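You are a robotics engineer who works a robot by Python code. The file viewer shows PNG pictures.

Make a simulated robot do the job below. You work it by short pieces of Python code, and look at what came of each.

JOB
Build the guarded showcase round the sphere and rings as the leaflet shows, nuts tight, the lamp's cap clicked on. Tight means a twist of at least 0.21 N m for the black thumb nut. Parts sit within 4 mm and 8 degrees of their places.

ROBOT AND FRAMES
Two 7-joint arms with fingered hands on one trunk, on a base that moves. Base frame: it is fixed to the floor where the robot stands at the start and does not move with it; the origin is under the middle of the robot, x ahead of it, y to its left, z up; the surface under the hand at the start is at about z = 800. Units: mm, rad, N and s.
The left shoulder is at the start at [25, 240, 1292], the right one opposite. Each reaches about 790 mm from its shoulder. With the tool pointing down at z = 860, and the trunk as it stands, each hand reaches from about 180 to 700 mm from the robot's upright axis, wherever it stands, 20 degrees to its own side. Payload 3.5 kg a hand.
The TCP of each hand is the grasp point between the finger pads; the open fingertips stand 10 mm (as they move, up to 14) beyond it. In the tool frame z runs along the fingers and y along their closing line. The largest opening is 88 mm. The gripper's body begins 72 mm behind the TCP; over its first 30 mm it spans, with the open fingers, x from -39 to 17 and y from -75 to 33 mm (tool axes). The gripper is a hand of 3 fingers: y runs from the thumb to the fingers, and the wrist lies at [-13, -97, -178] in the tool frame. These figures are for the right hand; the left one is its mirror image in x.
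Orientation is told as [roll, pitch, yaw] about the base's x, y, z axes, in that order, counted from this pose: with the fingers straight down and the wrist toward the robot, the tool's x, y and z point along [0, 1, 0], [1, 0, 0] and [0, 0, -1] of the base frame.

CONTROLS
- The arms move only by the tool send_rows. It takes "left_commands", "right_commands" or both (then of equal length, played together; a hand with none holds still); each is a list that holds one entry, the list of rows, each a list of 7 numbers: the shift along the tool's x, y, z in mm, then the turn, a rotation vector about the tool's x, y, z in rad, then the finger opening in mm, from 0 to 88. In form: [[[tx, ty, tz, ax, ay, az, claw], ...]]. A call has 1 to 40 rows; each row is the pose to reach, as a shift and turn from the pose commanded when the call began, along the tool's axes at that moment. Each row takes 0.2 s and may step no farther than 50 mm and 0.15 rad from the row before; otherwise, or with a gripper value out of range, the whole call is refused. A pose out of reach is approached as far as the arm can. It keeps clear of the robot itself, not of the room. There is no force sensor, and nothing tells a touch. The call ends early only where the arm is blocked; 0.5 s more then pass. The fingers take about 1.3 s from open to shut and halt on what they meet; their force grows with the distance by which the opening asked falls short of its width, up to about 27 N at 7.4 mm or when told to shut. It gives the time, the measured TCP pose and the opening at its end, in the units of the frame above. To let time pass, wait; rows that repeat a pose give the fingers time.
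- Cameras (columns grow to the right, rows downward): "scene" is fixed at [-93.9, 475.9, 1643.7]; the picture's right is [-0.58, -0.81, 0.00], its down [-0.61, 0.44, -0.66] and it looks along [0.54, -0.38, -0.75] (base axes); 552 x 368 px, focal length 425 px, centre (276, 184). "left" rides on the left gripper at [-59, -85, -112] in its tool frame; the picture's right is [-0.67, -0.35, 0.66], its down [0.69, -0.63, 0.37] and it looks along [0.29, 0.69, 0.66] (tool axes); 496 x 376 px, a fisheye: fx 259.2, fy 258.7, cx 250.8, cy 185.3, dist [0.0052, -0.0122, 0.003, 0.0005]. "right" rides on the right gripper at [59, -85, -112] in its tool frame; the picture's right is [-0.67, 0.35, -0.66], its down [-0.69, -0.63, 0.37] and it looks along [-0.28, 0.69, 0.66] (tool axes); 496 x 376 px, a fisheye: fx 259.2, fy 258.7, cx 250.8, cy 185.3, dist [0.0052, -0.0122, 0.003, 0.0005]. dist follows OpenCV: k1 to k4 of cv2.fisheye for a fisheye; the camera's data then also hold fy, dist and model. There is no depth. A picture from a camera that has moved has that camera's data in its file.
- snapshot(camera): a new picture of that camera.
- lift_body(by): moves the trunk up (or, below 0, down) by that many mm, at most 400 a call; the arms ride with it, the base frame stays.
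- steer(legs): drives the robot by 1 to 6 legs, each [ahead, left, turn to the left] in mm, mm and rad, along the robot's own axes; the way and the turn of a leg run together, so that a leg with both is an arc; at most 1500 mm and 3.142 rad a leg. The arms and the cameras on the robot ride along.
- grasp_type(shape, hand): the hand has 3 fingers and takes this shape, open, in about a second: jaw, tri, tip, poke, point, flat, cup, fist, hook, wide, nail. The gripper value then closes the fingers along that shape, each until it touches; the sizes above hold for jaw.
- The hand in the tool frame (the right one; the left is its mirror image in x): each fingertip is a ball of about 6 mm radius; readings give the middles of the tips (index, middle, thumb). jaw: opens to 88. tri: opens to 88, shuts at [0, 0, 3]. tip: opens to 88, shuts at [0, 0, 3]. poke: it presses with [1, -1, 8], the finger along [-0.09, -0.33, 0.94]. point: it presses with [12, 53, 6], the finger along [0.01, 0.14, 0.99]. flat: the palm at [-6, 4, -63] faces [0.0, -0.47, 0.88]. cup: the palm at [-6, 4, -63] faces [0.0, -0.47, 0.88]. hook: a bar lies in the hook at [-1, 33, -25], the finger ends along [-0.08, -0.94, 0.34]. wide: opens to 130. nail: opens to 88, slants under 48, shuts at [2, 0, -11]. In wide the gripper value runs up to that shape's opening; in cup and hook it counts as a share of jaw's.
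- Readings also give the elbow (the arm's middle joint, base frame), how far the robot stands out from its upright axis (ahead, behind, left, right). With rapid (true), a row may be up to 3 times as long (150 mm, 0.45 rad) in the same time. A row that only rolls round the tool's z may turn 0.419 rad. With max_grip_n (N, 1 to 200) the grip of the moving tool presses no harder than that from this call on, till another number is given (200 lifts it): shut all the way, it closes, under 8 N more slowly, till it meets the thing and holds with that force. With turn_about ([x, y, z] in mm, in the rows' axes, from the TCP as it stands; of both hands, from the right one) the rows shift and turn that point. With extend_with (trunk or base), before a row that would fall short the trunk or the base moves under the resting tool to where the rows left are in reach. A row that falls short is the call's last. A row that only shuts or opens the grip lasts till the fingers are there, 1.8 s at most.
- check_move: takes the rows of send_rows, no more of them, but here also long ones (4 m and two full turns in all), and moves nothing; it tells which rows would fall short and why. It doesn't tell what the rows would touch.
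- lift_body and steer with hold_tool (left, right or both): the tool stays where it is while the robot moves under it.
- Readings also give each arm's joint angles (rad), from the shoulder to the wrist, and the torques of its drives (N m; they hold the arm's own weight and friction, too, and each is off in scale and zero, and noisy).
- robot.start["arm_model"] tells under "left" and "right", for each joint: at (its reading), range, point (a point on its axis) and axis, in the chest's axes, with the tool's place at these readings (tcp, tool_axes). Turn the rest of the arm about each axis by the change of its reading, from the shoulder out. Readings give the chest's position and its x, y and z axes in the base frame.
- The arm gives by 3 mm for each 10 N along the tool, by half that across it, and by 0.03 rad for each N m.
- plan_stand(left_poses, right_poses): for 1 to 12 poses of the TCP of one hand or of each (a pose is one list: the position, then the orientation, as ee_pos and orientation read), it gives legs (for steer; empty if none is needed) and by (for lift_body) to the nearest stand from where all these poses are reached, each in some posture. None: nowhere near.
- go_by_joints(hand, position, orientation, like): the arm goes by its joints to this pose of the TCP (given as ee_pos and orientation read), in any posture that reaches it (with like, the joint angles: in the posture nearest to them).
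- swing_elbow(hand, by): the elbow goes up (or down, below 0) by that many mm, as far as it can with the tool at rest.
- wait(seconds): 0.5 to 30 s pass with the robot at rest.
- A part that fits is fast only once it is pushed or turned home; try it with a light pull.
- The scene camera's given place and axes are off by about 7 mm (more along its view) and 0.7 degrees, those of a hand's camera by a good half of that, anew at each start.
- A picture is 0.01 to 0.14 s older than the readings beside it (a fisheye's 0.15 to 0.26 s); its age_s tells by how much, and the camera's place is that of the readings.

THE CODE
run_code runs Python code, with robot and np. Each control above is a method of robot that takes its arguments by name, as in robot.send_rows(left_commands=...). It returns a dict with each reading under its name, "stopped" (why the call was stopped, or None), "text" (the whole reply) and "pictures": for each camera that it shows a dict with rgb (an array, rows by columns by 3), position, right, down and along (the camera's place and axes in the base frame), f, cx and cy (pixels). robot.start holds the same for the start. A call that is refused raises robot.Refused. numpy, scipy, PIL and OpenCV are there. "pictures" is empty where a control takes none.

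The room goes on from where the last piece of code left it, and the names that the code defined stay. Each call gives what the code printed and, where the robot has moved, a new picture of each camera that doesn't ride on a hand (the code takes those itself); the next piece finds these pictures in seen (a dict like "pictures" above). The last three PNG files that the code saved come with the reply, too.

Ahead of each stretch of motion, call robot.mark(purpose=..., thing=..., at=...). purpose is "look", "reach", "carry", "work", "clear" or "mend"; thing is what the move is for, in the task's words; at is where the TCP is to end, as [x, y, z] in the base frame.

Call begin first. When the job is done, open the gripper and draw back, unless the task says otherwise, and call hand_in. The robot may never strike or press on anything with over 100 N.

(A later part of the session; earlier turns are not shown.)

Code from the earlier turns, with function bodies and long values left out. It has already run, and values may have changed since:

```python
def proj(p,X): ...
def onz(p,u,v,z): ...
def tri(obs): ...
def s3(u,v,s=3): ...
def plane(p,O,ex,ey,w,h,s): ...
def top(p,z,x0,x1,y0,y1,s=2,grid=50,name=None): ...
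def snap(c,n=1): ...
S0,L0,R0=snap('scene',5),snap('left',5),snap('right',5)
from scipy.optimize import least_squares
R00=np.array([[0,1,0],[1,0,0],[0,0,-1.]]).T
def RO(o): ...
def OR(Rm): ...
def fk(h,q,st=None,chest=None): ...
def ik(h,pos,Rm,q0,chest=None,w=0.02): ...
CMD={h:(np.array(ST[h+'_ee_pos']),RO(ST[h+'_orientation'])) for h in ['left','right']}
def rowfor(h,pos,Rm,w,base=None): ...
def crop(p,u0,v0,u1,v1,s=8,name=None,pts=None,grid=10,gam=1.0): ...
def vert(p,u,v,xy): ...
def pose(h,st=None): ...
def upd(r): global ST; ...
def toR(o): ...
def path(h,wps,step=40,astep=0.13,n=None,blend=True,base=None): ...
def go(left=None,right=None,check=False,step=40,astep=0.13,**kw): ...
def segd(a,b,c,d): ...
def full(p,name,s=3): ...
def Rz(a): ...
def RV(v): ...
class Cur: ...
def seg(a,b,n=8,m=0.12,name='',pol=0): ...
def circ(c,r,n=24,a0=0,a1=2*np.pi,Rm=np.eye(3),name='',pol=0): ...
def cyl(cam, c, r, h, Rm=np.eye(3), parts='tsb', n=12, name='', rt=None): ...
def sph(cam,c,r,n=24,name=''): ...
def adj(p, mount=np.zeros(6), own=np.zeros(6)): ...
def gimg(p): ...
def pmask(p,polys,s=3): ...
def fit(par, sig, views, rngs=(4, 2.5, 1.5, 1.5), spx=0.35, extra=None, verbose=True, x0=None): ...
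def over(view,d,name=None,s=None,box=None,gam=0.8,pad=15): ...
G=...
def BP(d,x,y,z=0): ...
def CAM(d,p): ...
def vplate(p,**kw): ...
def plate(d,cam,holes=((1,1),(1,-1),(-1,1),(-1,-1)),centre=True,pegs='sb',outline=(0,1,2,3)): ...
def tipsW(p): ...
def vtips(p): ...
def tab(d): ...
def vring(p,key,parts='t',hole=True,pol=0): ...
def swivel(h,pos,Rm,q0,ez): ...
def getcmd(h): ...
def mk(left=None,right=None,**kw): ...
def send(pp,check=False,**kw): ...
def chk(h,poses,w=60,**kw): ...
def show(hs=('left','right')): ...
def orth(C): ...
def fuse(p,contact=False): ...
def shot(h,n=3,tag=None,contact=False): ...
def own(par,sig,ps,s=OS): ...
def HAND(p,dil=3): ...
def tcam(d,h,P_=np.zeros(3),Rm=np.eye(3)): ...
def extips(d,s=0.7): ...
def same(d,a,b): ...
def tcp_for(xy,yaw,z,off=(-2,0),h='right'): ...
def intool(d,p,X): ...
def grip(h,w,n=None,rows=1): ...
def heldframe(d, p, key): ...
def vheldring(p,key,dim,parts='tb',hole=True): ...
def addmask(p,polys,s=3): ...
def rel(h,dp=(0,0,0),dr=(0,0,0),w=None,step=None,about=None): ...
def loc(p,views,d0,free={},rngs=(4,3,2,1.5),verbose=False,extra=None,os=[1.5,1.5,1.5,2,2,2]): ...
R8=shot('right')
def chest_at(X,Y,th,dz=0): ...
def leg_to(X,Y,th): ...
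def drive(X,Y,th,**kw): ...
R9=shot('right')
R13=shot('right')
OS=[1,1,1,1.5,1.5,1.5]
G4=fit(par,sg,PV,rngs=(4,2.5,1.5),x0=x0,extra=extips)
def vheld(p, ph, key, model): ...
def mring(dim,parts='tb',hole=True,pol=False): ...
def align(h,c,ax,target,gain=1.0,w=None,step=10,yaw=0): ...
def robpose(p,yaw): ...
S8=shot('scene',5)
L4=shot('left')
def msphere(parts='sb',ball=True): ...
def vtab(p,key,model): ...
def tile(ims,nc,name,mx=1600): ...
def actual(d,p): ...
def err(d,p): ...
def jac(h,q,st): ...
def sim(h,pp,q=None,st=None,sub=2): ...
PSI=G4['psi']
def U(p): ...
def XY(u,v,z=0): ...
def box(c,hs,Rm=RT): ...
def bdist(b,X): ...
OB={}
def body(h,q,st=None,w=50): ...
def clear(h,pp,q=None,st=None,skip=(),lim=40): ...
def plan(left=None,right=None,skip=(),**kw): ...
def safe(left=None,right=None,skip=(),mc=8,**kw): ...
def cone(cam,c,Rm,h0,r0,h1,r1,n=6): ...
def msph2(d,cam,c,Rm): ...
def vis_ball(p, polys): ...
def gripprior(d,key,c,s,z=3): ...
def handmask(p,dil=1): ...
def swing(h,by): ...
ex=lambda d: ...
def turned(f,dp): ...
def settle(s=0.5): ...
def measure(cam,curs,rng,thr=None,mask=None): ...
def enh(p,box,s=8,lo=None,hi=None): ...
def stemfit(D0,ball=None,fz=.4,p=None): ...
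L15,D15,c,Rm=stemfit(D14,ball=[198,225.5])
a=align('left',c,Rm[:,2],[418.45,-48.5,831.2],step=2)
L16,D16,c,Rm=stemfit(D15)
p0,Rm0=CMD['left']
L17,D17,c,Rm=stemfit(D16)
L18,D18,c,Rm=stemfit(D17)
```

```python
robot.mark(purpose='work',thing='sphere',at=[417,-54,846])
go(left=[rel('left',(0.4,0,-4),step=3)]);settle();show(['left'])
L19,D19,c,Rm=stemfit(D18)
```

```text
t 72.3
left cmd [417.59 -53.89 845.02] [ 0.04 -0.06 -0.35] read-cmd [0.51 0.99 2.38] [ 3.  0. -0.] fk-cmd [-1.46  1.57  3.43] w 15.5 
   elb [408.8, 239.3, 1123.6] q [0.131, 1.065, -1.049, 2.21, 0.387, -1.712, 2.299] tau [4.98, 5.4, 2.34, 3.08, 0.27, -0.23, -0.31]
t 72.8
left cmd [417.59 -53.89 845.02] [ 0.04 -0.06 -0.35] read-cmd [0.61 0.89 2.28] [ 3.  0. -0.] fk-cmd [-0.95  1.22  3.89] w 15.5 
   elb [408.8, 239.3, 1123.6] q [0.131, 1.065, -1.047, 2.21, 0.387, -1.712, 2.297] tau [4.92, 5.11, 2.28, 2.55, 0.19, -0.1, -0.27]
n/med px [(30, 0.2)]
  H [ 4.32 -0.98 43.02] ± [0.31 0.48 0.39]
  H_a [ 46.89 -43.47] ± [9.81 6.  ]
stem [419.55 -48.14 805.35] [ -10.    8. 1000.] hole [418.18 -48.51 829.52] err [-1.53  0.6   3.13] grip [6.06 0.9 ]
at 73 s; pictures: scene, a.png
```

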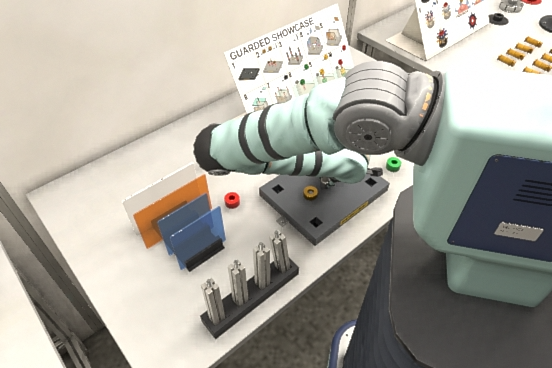

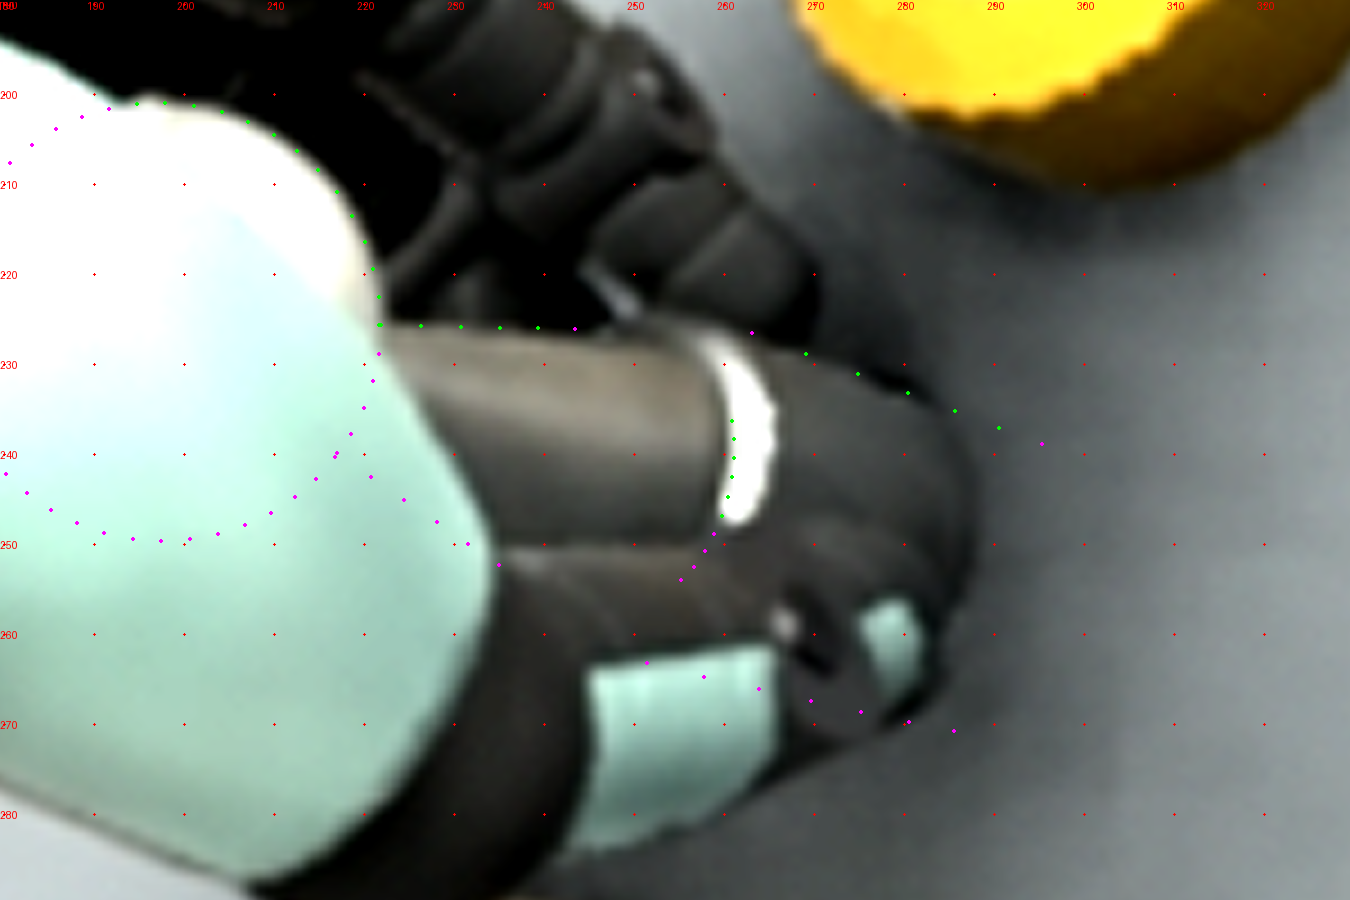

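```python
OB['sphere']=box([418.2,-48.5,865],[12,12,37])
p0,Rm0=CMD['left']
wp=[(p0+[0,0,72],Rm0,44,25),([440,-90,965],-.7,44),([466,-149,1002],-1.04,44)]
plan(left=wp,skip=('plate','sphere'))
robot.mark(purpose='clear',thing='sphere',at=[466,-149,1002])
send({'left':[(p0+[0,0,2],Rm0,26.),(p0+[0,0,3],Rm0,38.),(p0+[0,0,3.5],Rm0,44.)]})
safe(left=wp,skip=('plate','sphere'))
S16=shot('scene',6)
vb=lambda d:(CAM(d,S16),[sph(CAM(d,S16),np.r_[d['B'][:2],d['zb']],12.1,24)])
d=fit(dict(D19,zb=888.),dict(zb=5),[vb]);over(vb,d,'a.png',s=14,pad=30)
```

```text
10 rows: every row is in reach
  left elbow z min 1127 end [ 476.12  215.34 1250.4 ] q [ 0.57  1.41 -0.9   2.28  0.98 -1.12  1.34] | clear {}
10 rows: every row is in reach
  left elbow z min 1128 end [ 476.59  215.43 1249.71] q [ 0.57  1.41 -0.9   2.28  0.98 -1.12  1.34] | clear {}
t 76.8
left cmd [ 466. -149. 1002.] [ 0.    0.   -1.04] read-cmd [-0.1 -0.4  0.8] [ 7.  0. -3.] fk-cmd [-1.23 -0.32  0.54] w 44.0 
   elb [479.4, 217.5, 1250.2] q [0.567, 1.401, -0.899, 2.29, 0.984, -1.133, 1.346] tau [10.61, 6.5, 5.26, 1.15, 0.0, 0.12, -0.26]
n/med px [(24, 0.15)]
  zb 889.67 ± 0.42
at 77 s; pictures: scene, a.png
```

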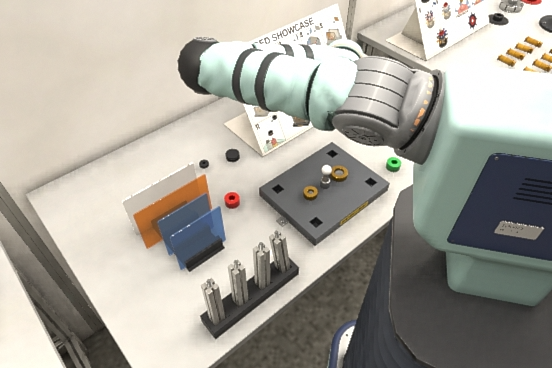

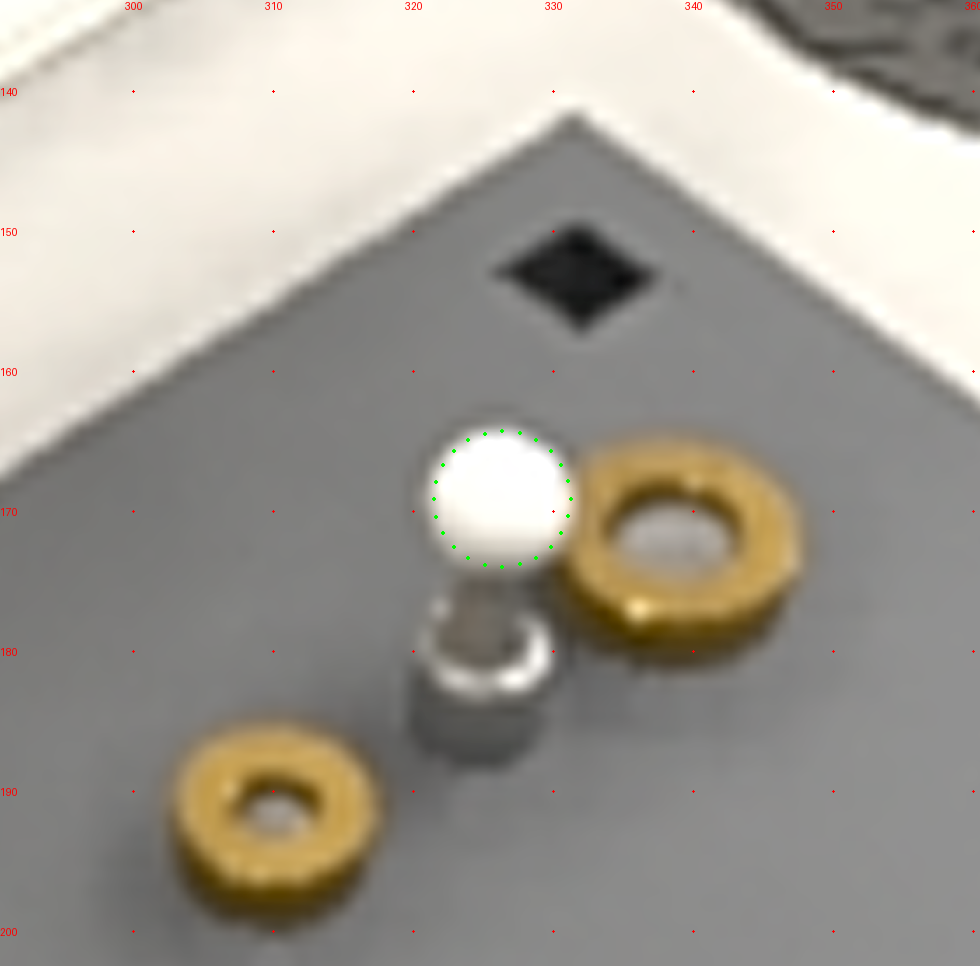

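```python
robot.mark(purpose='reach',thing='first post',at=[286,198,922])
drive(-3,-172,0.3);settle();show()
L20=shot('left');handmask(L20);R16=shot('right');handmask(R16);S17=shot('scene',5)
full(L20,'a.png');full(R16,'b.png')
```

```text
leg [  23.59 -134.42    1.14] stopped None |  [-4.1, -171.9, 0.316] [488.0, 256.0, 587.0, 578.0] [-23.0, -178.3, 1290.3]
left cmd [ 280.9   203.6  1001.42] [  3.    3.2 109. ] mrad; minus reading [ 0.3  -2.2   0.32  0.42 -3.78 -0.98] rms 0.23
right cmd [ 523.25 -345.78 1000.17] [   0.4   -2.1 1419.7] mrad; minus reading [-0.95 -0.08 -0.13 -1.17 -1.49  0.65] rms 0.18
t 80.6
left cmd [ 280.9   203.6  1001.42] [0.   0.   0.11] read-cmd [-0.4   1.8  -0.22] [ 2.  3. -1.] fk-cmd [-1.06  0.75  2.27] w 44.0 
   elb [-43.0, 364.1, 1249.3] q [0.564, 1.403, -0.897, 2.288, 0.983, -1.131, 1.347] tau [11.71, 5.81, 5.01, 0.94, -0.02, 0.11, -0.26]
right cmd [ 523.25 -345.78 1000.17] [ 0.   -0.    1.42] read-cmd [ 1.45 -0.32 -0.57] [ 1.  1. -1.] fk-cmd [-1.33 -1.17  1.79] w 46.7 
   elb [290.1, -612.1, 1227.4] q [0.572, 1.285, -0.698, 1.651, 2.138, -1.119, -0.567] tau [8.69, 9.73, 5.72, 0.82, 0.17, 0.27, 0.12]
at 81 s; pictures: scene, a.png, b.png
```

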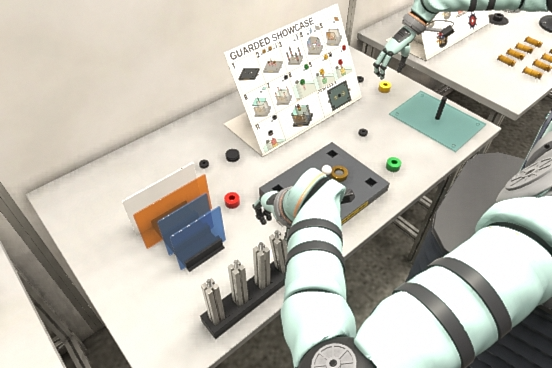

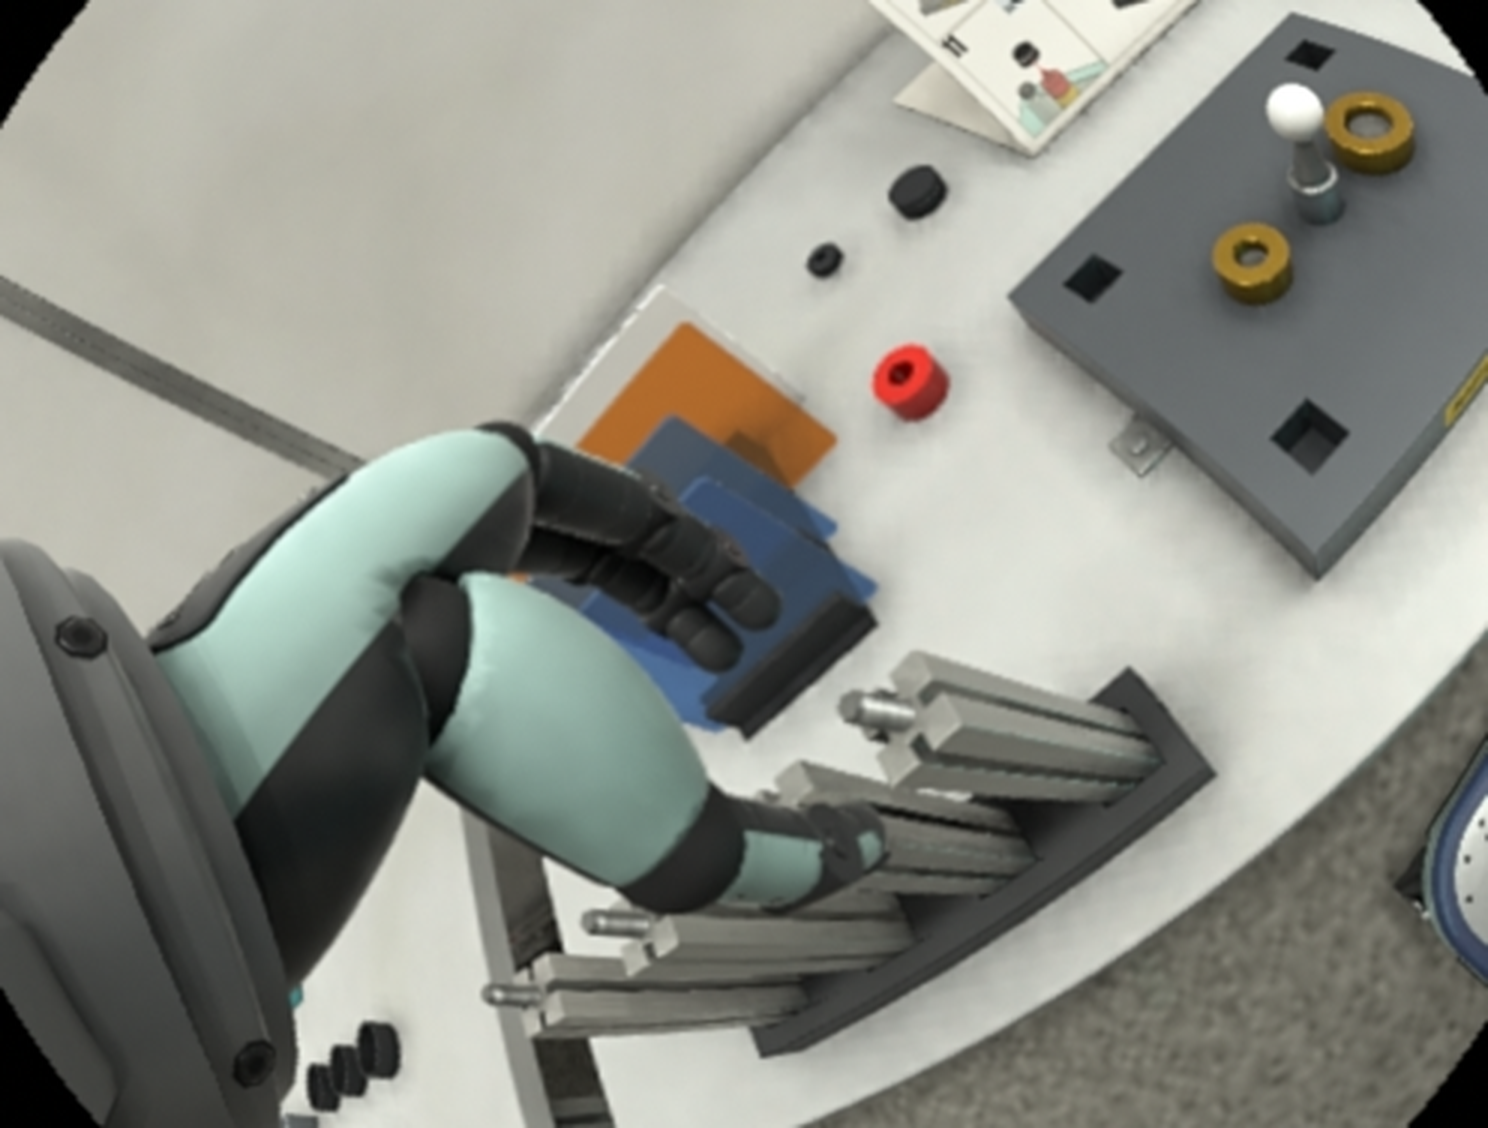

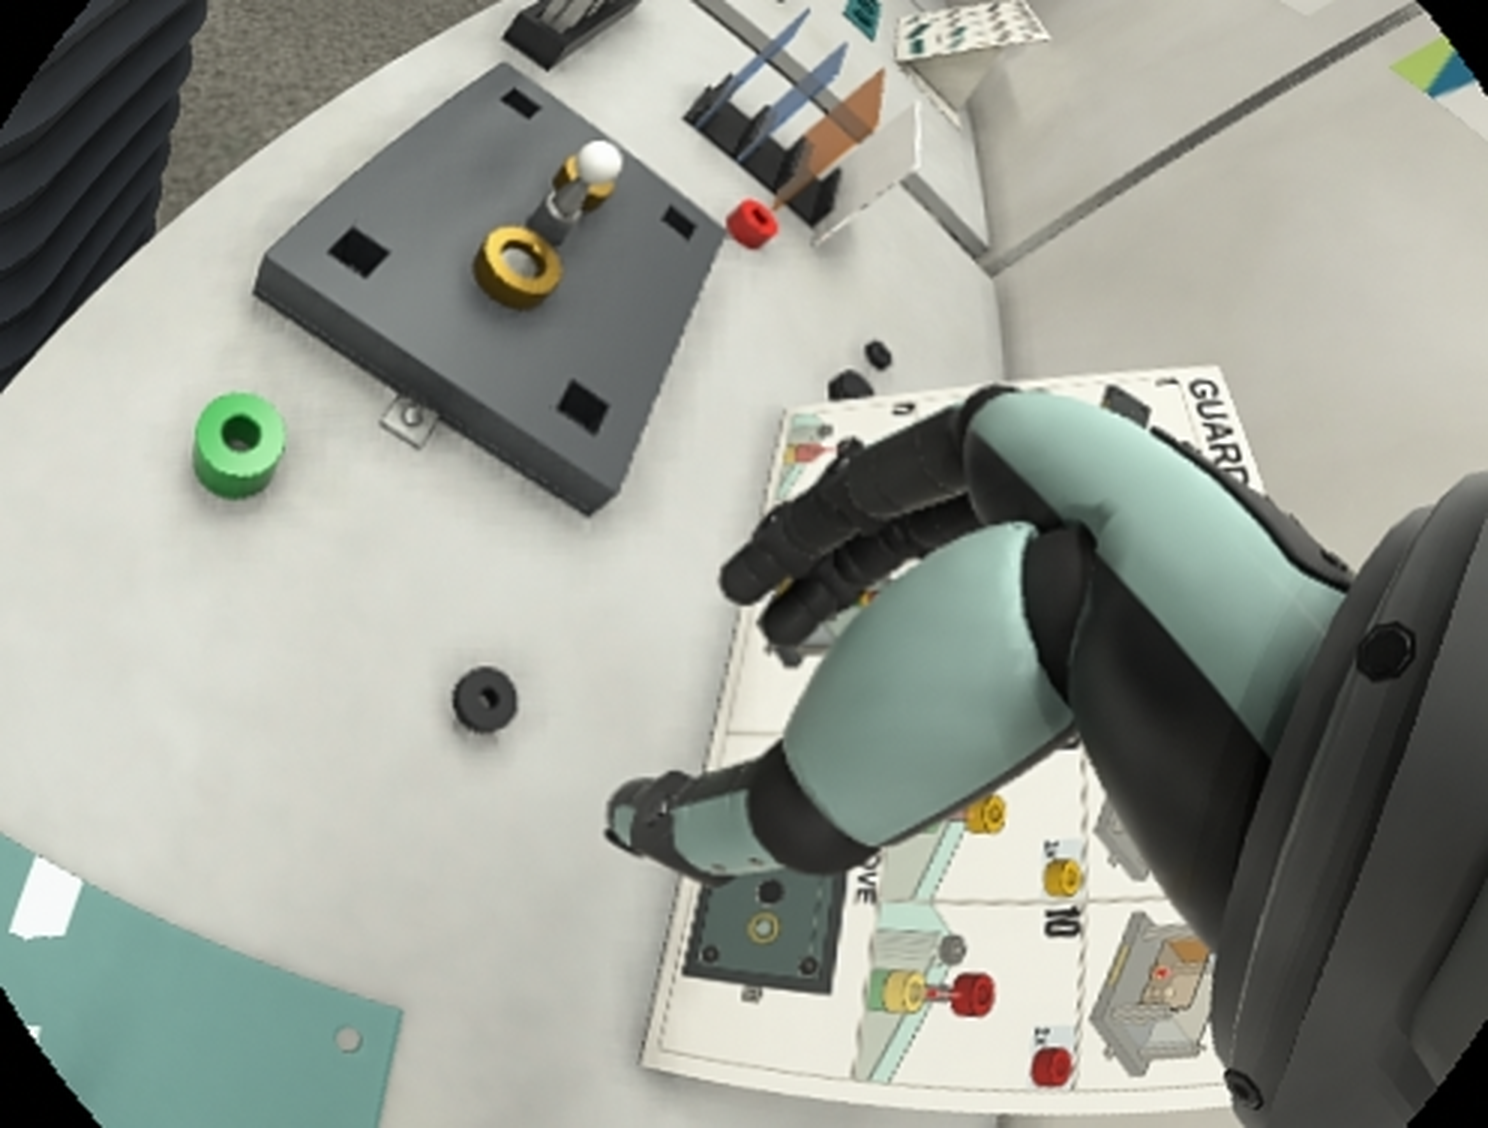

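```python
par=dict(G);par.update({k:G4[k] for k in G if k[0] not in 'om'});par.update(hy=100.,hx=70.,ba=135.,bb=105.,bh=30.)
sg=dict(B=10,psi=.05,ba=.5,bb=.5,hy=.2,hx=.2,hs=1,rc=1,bh=.5,mleft=[3,3,3,6,6,6],mright=[3,3,3,6,6,6],mscene=[6,6,12,10,10,10])
for p in(L4,L16,L19):handmask(p)
good=[R0,L0,R16,L20,L16,L19];own(par,sg,good,OS);own(par,sg,[R9,L4,R8,R13],[1.3,1.3,1.3,2,2,2])
PV=[vplate(R0),vplate(L0),vplate(S8,pegs=''),vplate(R16,pegs='',centre=False),vplate(L20,pegs='',centre=False),vplate(L16,pegs='',centre=False),vplate(L19,pegs='',centre=False),
    vplate(R9,holes=[(1,-1),(-1,1),(-1,-1)],pegs='',centre=False,outline=(1,3)),vplate(L4,pegs='',centre=False),vplate(R8,pegs='s'),vplate(R13,pegs='')]
x0=dict(G4);x0.update({k:D19[k] for k in D19 if k[0]=='o'});x0.update({k:D16[k] for k in D16 if k[0]=='o'})
x0={k:v for k,v in x0.items() if k in par}
G5=fit(par,sg,PV,rngs=(5,3,1.5),x0=x0,extra=extips);print(extips(G5))
crop(L20,265,205,410,290,10,'a.png',gam=.9)
```

```text
n/med px [(156, 0.11), (111, 0.12), (180, 0.12), (160, 0.09), (119, 0.09), (105, 0.11), (107, 0.15), (80, 0.1), (73, 0.13), (148, 0.1), (76, 0.09)]
  B [418.56 -47.97 829.11] ± [0.72 0.46 0.75]
  psi 0.0918 ± 0.002
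  ba 135.05 ± 0.14
  bb 105.15 ± 0.12
  hy 100.05 ± 0.11
  hx 70.16 ± 0.08
  hs 12.15 ± 0.026
  rc 12.33 ± 0.045
  bh 29.79 ± 0.21
  mleft [ 0.6  -2.4   1.95  0.41 -4.53 -1.47] ± [0.41 0.41 1.01 1.56 1.33 1.4 ]
  mright [ 2.42  2.04  2.07 -4.55 -4.63  5.49] ± [0.39 0.43 0.95 1.58 1.26 1.52]
  mscene [  1.87   1.99 -18.08   6.35   1.61  -0.51] ± [2.75 2.66 1.88 2.37 2.41 1.89]
  o2 [ 0.25  0.28 -0.78  0.11  0.32  0.31] ± [0.67 0.69 0.54 1.21 1.29 0.97]
  o1 [-0.15  0.12 -0.72  0.12  0.48 -1.25] ± [0.67 0.59 0.61 1.19 1.31 0.96]
  o56 [-0.6  -0.59  1.17 -0.31  0.82  0.38] ± [0.7  0.7  0.58 1.11 1.17 0.96]
  o55 [-0.53 -0.23  0.62 -1.09 -0.54  0.26] ± [0.63 0.58 0.6  1.11 1.2  0.97]
  o50 [ 0.75 -0.44  0.08  1.08 -0.12  0.68] ± [0.52 0.46 0.48 1.02 1.16 0.95]
  o53 [-0.12 -0.54  0.06 -0.18 -0.22  0.27] ± [0.52 0.46 0.49 1.   1.15 0.97]
  o17 [ 0.77  1.   -0.62  1.15 -1.28 -2.21] ± [0.61 0.77 0.62 1.54 1.36 1.19]
  o30 [-0.1  -0.02 -0.68 -0.38 -0.12  0.17] ± [0.82 0.81 0.67 1.71 1.73 1.25]
  o15 [-0.11  0.36  0.87  0.91 -0.61  0.63] ± [0.62 0.69 0.51 1.27 1.42 0.99]
  o23 [ 0.34  0.98 -0.38 -0.84 -0.21  0.54] ± [0.61 0.59 0.51 1.4  1.32 1.09]
[ 0.3   0.8  -0.17 -0.14 -0.55  0.71  0.23 -0.6 ]
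at 81 s; pictures: a.png
```

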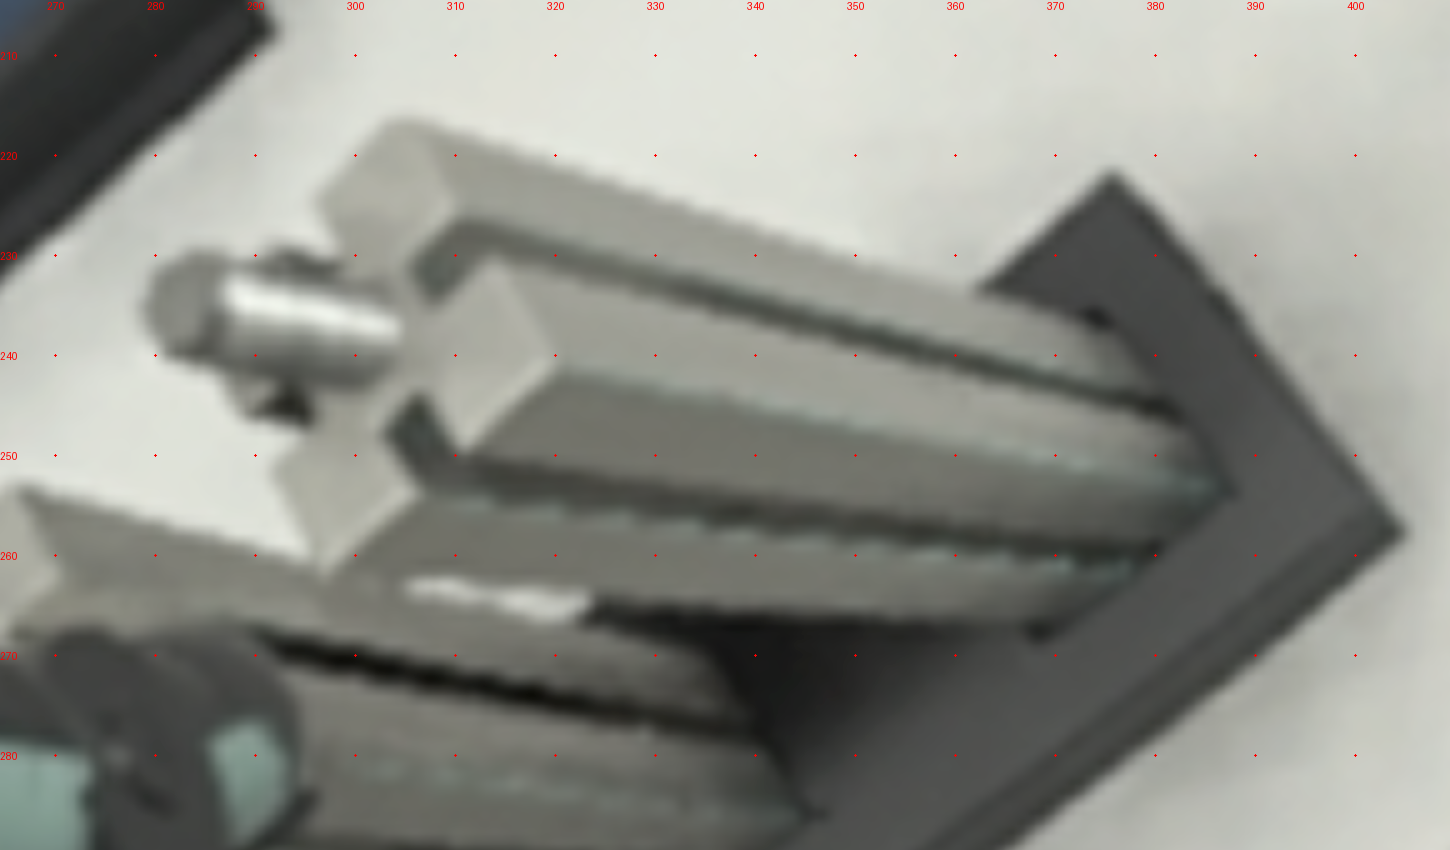

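```python
GG=G5
def mpost(z0=0,z1=None,topf=True,bot=False,stud=True,slots=True,n=14):
    def m(d,cam,c,Rm):
        a,sw=d['Pa'],d['Psw'];zb=d['PL'] if z1 is None else z1;o=[];T=lambda x,y,z:c+Rm@np.array([x,y,z],float)
        cl=Rm.T@(cam['position']-c);key=('vis',cam['id'],tuple(np.round(c[:2]/40)))
        cs=[(1,1),(-1,1),(-1,-1),(1,-1)];ns=[(0,1),(-1,0),(0,-1),(1,0)]
        vis=d.get('_vis',{}).get(cam['id']) or [cl[0]*nx+cl[1]*ny>a+12 for nx,ny in ns]
        for i in range(4):
            if vis[i] or vis[i-1]:o.append(seg(T(cs[i][0]*a,cs[i][1]*a,-z0),T(cs[i][0]*a,cs[i][1]*a,-zb),n,.03,'corner'))
            A=np.array(cs[i])*a;B_=np.array(cs[(i+1)%4])*a;e=(B_-A)/(2*a);A2=A+e*(a-sw);B2=B_-e*(a-sw)
            if vis[i] and slots:
                for Q in(A2,B2):o.append(seg(T(*Q,-z0),T(*Q,-zb),n//2,.05,'slot'))
            if topf:o+=[seg(T(*A,0),T(*A2,0),3,.25,'top'),seg(T(*B2,0),T(*B_,0),3,.25,'top')]
            if bot and vis[i]:o+=[seg(T(*A,-d['PL']),T(*A2,-d['PL']),4,.2,'bot'),seg(T(*B2,-d['PL']),T(*B_,-d['PL']),4,.2,'bot')]
        if stud:o+=cyl(cam,c+Rm[:,2]*4,d['Sr'],d['Sh']-4-.7,Rm,parts='fs',n=8)
        return o
    return m
def frozen(view):
    # keeps the number of points fixed while a fit runs
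    return view
def wframe(d,key): return np.array(d[key]),RV(np.r_[d[key+'_a'][:2],0]/1000)@Rz(PSI+d[key+'_a'][2]/1000)
def vworld(p,key,model):
    def v(d):
        cam=CAM(d,p);return cam,model(d,cam,*wframe(d,key))
    return v
PSI=G5['psi'];RT=Rz(PSI)
D=dict(G5);D.update(Pa=11.6,Psw=2.3,PL=140.,Sr=4.,Sh=20.)
cl,cs=CAM(D,L20),CAM(D,S16)
print(tri([(cl,320.3,240.7),(cs,276.6,243.5)]),tri([(cl,296.8,262),(cs,268.7,236)]),tri([(cl,284,235),(cs,276.8,231.3)]))
for i in range(4):
    D['P%d'%(4-i)]=np.array([286.5-5.5*i,187+60*i,944.]);D['P%d_a'%(4-i)]=np.zeros(3)
D['P4']=np.array([285.,201.,944]);D['P4_a']=np.array([-110.,0,0])
def vp_(p,k,**kw): return vworld(p,'P%d'%k,mpost(z1=118,**kw))
tile([over(vp_(L20,4),D),over(lambda d:(cs,sum([vp_(S16,k)(d)[1] for k in(1,2,3,4)],[])),D)],2,'a.png')
```

```text
(array([290.61, 196.7 , 926.47]), [array([0.4, 0.4]), array([-0.1, -0.2])]) (array([284.04, 212.22, 958.86]), [array([ -9.6, -10.7]), array([3.3, 4.2])]) (array([285.15, 200.13, 978.13]), [array([0.2, 0.3]), array([-0.1, -0.1])])
at 81 s; pictures: a.png
```

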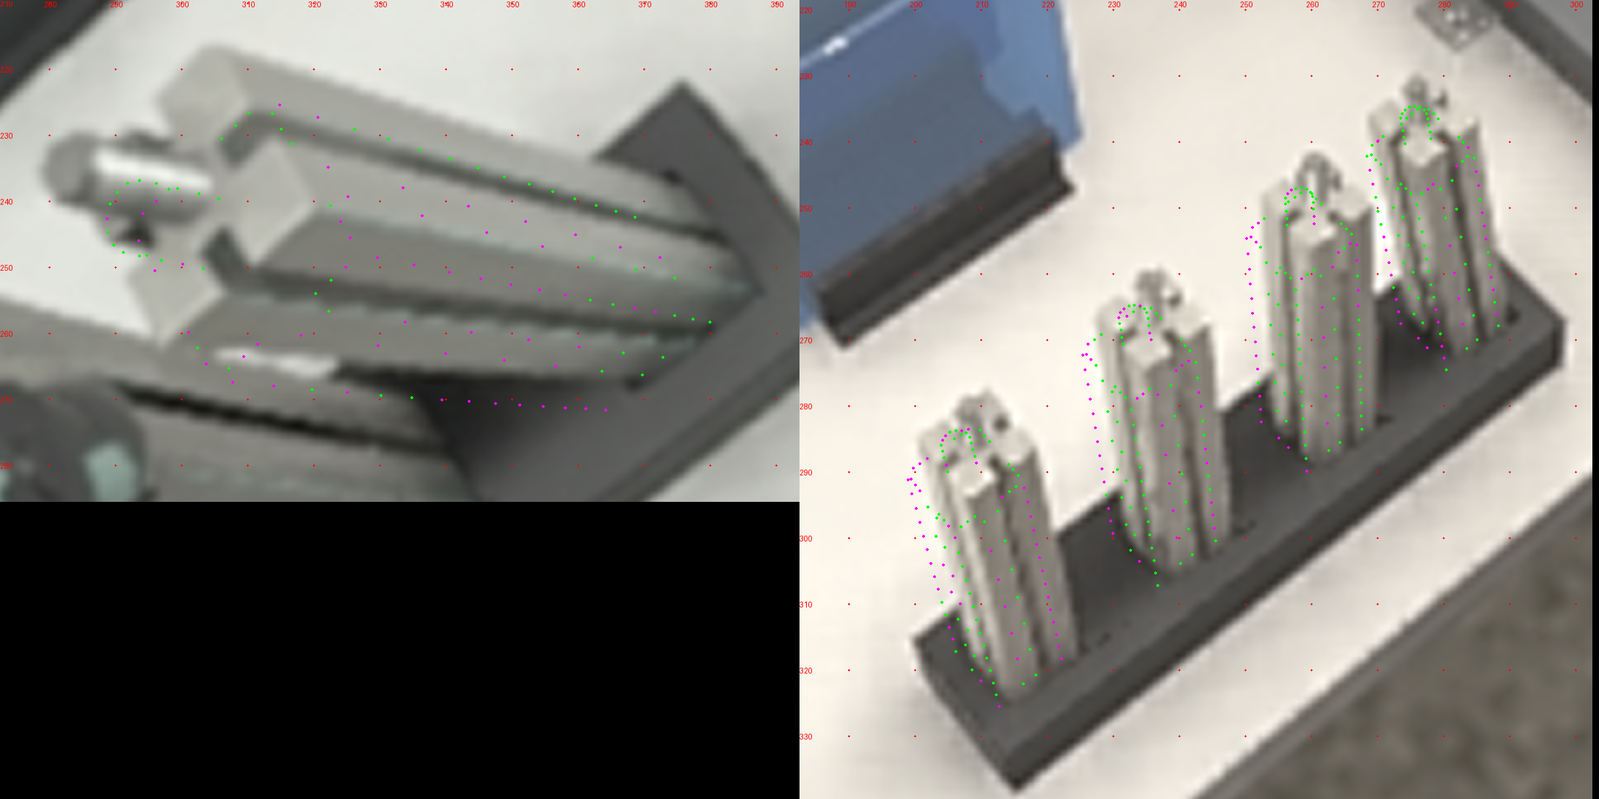

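```python
def ptfit(D,sig,pts):
    keys=list(sig);sz=[np.size(D[k]) for k in keys];pri=np.concatenate([np.atleast_1d(D[k]).astype(float) for k in keys]);sg=np.concatenate([np.broadcast_to(sig[k],(n,)) for k,n in zip(keys,sz)])
    def un(x):
        d=dict(D);i=0
        for k,n in zip(keys,sz): d[k]=x[i] if np.ndim(D[k])==0 else x[i:i+n];i+=n
        return d
    def f(x):
        d=un(x);return np.r_[np.concatenate([(proj(CAM(d,p),fn(d))-np.array(uv))/.5 for p,uv,fn in pts]),(x-pri)/sg]
    s=least_squares(f,pri,x_scale=np.minimum(sg,1));print('pt resid',np.round(s.fun[:2*len(pts)]*.5,1));return un(s.x)
def pp_(key,x,y,z=0): return lambda d:(lambda c,Rm:c+Rm@np.array([x*d['Pa'],y*d['Pa'],z]))(*wframe(d,key))
pts=[(L20,(320.3,240.7),pp_('P4',-1,-1)),(L20,(296.8,262),pp_('P4',-1,1)),(L20,(305,216),pp_('P4',1,-1)),(L20,(284,235),pp_('P4',0,0,20)),(S16,(276.6,243.5),pp_('P4',-1,1)),(S16,(276.8,231.3),pp_('P4',0,0,20)),(L20,(387,254),pp_('P4',-1,-1,-136))]
D=ptfit(D,dict(P4=20,P4_a=[100,100,50],Pa=.5),pts);print(D['P4'],D['P4_a'],D['Pa'])
for k,uv in((3,(260.3,256)),(2,(235.5,274.3)),(1,(209,293.7))):
    D['P%d'%k]=onz(cs,*uv,D['P4'][2]+.6)-RT@[-11.6,11.6,0]
def vp_(p,k,**kw): return vworld(p,'P%d'%k,mpost(z1=130,**kw))
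D['_vis']={L20['id']:[False,True,True,False],S16['id']:[True,True,False,False]}
addmask(L20,[[(296,263),(335,268),(345,290),(296,290)]],s=1)
V4=[vp_(L20,4),vp_(S16,4,slots=False)]
D4=fit(D,dict(P4=3,P4_a=[40,40,50],Pa=.5,Psw=.5,Sr=.5,Sh=2),V4,rngs=(2,1.5,1.2))
Vo=[vp_(S16,k,slots=False) for k in(1,2,3)]
for k in(1,2,3):D4['P%d'%k][2]=D4['P4'][2]+.6
D4=fit(D4,{**{'P%d'%k:[3,3,.3] for k in(1,2,3)},**{'P%d_a'%k:[5,5,20] for k in(1,2,3)}},Vo,rngs=(2,1.5,1.2))
tile([over(V4[0],D4),over(lambda d:(cs,sum([vp_(S16,k)(d)[1] for k in(1,2,3,4)],[])),D4)],2,'a.png')
```

```text
pt resid [ 0.4  0.4  0.7 -0.2  0.2  0.  -1.  -0.1  0.1  0.  -0.5 -0.3 -0.2  0. ]
[285.89 198.08 958.59] [-131.     -3.3   -10.54] 11.695139731105774
n/med px [(101, 0.15), (76, 0.2)]
  P4 [286.68 198.89 957.72] ± [0.12 0.09 0.24]
  P4_a [-126.24  -13.59   -7.69] ± [1.79 1.84 4.83]
  Pa 11.86 ± 0.036
  Psw 2.08 ± 0.1
  Sr 3.76 ± 0.11
  Sh 19.75 ± 0.29
n/med px [(78, 0.15), (80, 0.18), (79, 0.14)]
  P1 [269.43 361.29 958.32] ± [0.26 0.14 0.3 ]
  P2 [275.01 301.42 958.31] ± [0.26 0.17 0.3 ]
  P3 [280.62 241.32 958.31] ± [0.26 0.2  0.3 ]
  P1_a [ 1.59 -1.9   2.71] ± [2.46 4.66 9.5 ]
  P2_a [ 2.54 -2.21 -4.76] ± [ 2.8   4.49 10.4 ]
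  P3_a [  3.4   -2.88 -10.56] ± [ 3.18  4.28 11.19]
at 81 s; pictures: a.png
```

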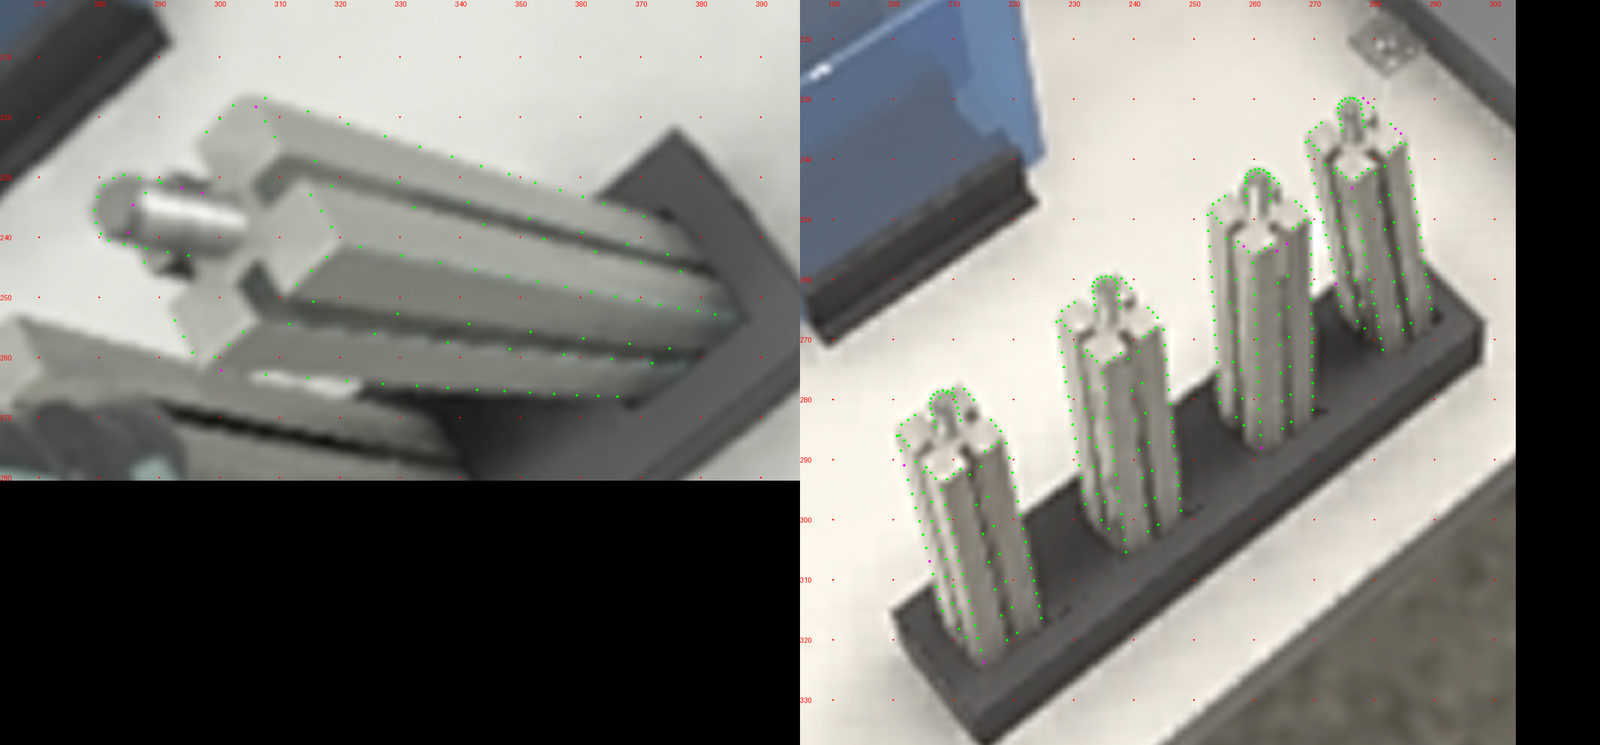

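```python
for k in(1,2,3,4):OB['rp%d'%k]=box(np.r_[D4['P%d'%k][:2],890],[13,13,89])
def post_grasp(d,key,depth=22,e=np.zeros(3)):
    c,Rm=wframe(d,key);Rt=Rm@R00;return c-Rm[:,2]*depth-Rt@[1,-1.2,0]-e,Rt,Rm[:,2]
e=err(D4,L20);print(e)
g,Rt,ax=post_grasp(D4,'P4',e=e*.7)
safe(left=[(g+ax*55,Rt,44,20),(g,Rt,44,22)],skip=('rp4',),mc=5);settle()
L21=shot('left');handmask(L21)
D4['_vis'][L21['id']]=[False,True,True,False]
v=vp_(L21,4);d=loc(L21,[v],D4,verbose=True,os=[1.5,1.5,1.5,2,2,2],rngs=(4,2,1.5))
print('top in tool',intool(d,L21,d['P4']));over(v,d,'a.png')
```

```text
[-1.    1.01  0.5 ]
5 rows: every row is in reach
  left elbow z min 1205 end [ -48.23  353.2  1204.7 ] q [ 0.45  1.27 -0.93  2.1   0.84 -0.87  1.22] | clear {'rp3': (16, 'knuckle', 4)}
t 82.0
left cmd [288.95 194.53 935.68] [-0.13 -0.    0.08] read-cmd [-2.05  0.77  0.82] [-4.  6.  4.] fk-cmd [-3.15  0.94  2.41] w 44.0 
   elb [-52.4, 356.3, 1207.5] q [0.443, 1.285, -0.923, 2.114, 0.85, -0.871, 1.216] tau [10.15, 6.22, 5.29, 2.23, 0.07, 0.17, -0.2]
n/med px [(67, 0.13)]
  o58 [-0.6   0.67  0.58  1.06  0.63 -0.77] ± [0.38 0.31 0.43 1.39 1.57 1.85]
top in tool [  0.06   0.66 -21.36]
at 83 s; pictures: scene, a.png
```

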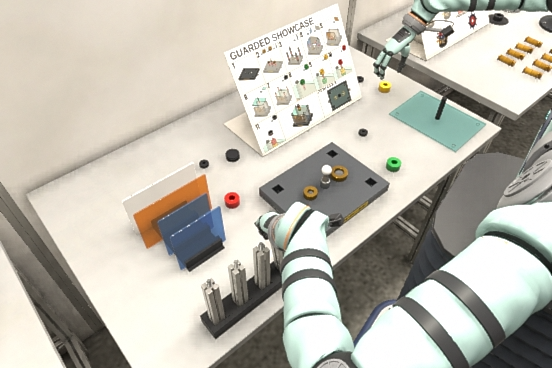

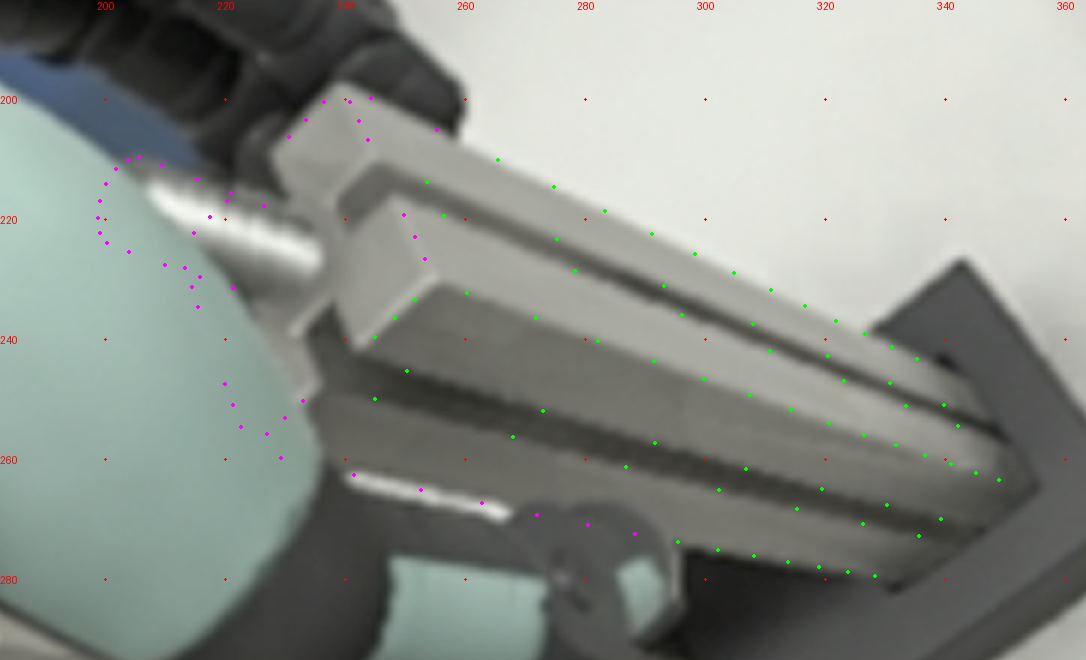

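```python
HOLES={'FR':(70.1,-100),'NR':(-70.1,-100),'FL':(70.1,100),'NL':(-70.1,100)}
def hole(d,n,z=0): return BP(d,*HOLES[n],z)
grip('left',0,22)
p0,Rm0=CMD['left'];hp=hole(G5,'FR')
g=tcp_for(hp[:2],PSI,980,off=(0,-1),h='left')
robot.mark(purpose='carry',thing='first post',at=[g[0],g[1],940])
del OB['rp4']
wp=[(p0+ax*28,Rm0,0,14),([330,165,985],PSI),([470,85,990],PSI),([492,-30,990],PSI),(g,PSI,0,30)]
safe(left=wp,mc=5);settle()
L22=shot('left',4);handmask(L22);R17=shot('right',4);handmask(R17);full(L22,'a.png');crop(R17,150,60,290,180,8,'b.png')
```

```text
grip left 21.0 [[-4.5, 12.0, 2.9], [8.6, 14.5, 2.9], [0.0, -19.2, 2.3]]
16 rows: every row is in reach
  left elbow z min 1162 end [ 224.33   89.56 1163.87] q [ 1.14  0.07 -1.14  1.26  0.92 -1.57  1.62] | clear {'rp3': (18, 'knuckle', 0)}
t 87.9
left cmd [ 498.53 -141.04  980.  ] [0.   0.   0.09] read-cmd [ 1.87 -1.26  0.4 ] [-5.  4. -4.] fk-cmd [-0.2  -0.65  2.1 ] w 11.6 
   elb [225.9, 89.3, 1166.4] q [1.143, 0.075, -1.138, 1.276, 0.922, -1.571, 1.621] tau [19.92, 0.38, 5.51, 2.98, -0.2, 0.11, -0.21]
at 88 s; pictures: scene, a.png, b.png
```

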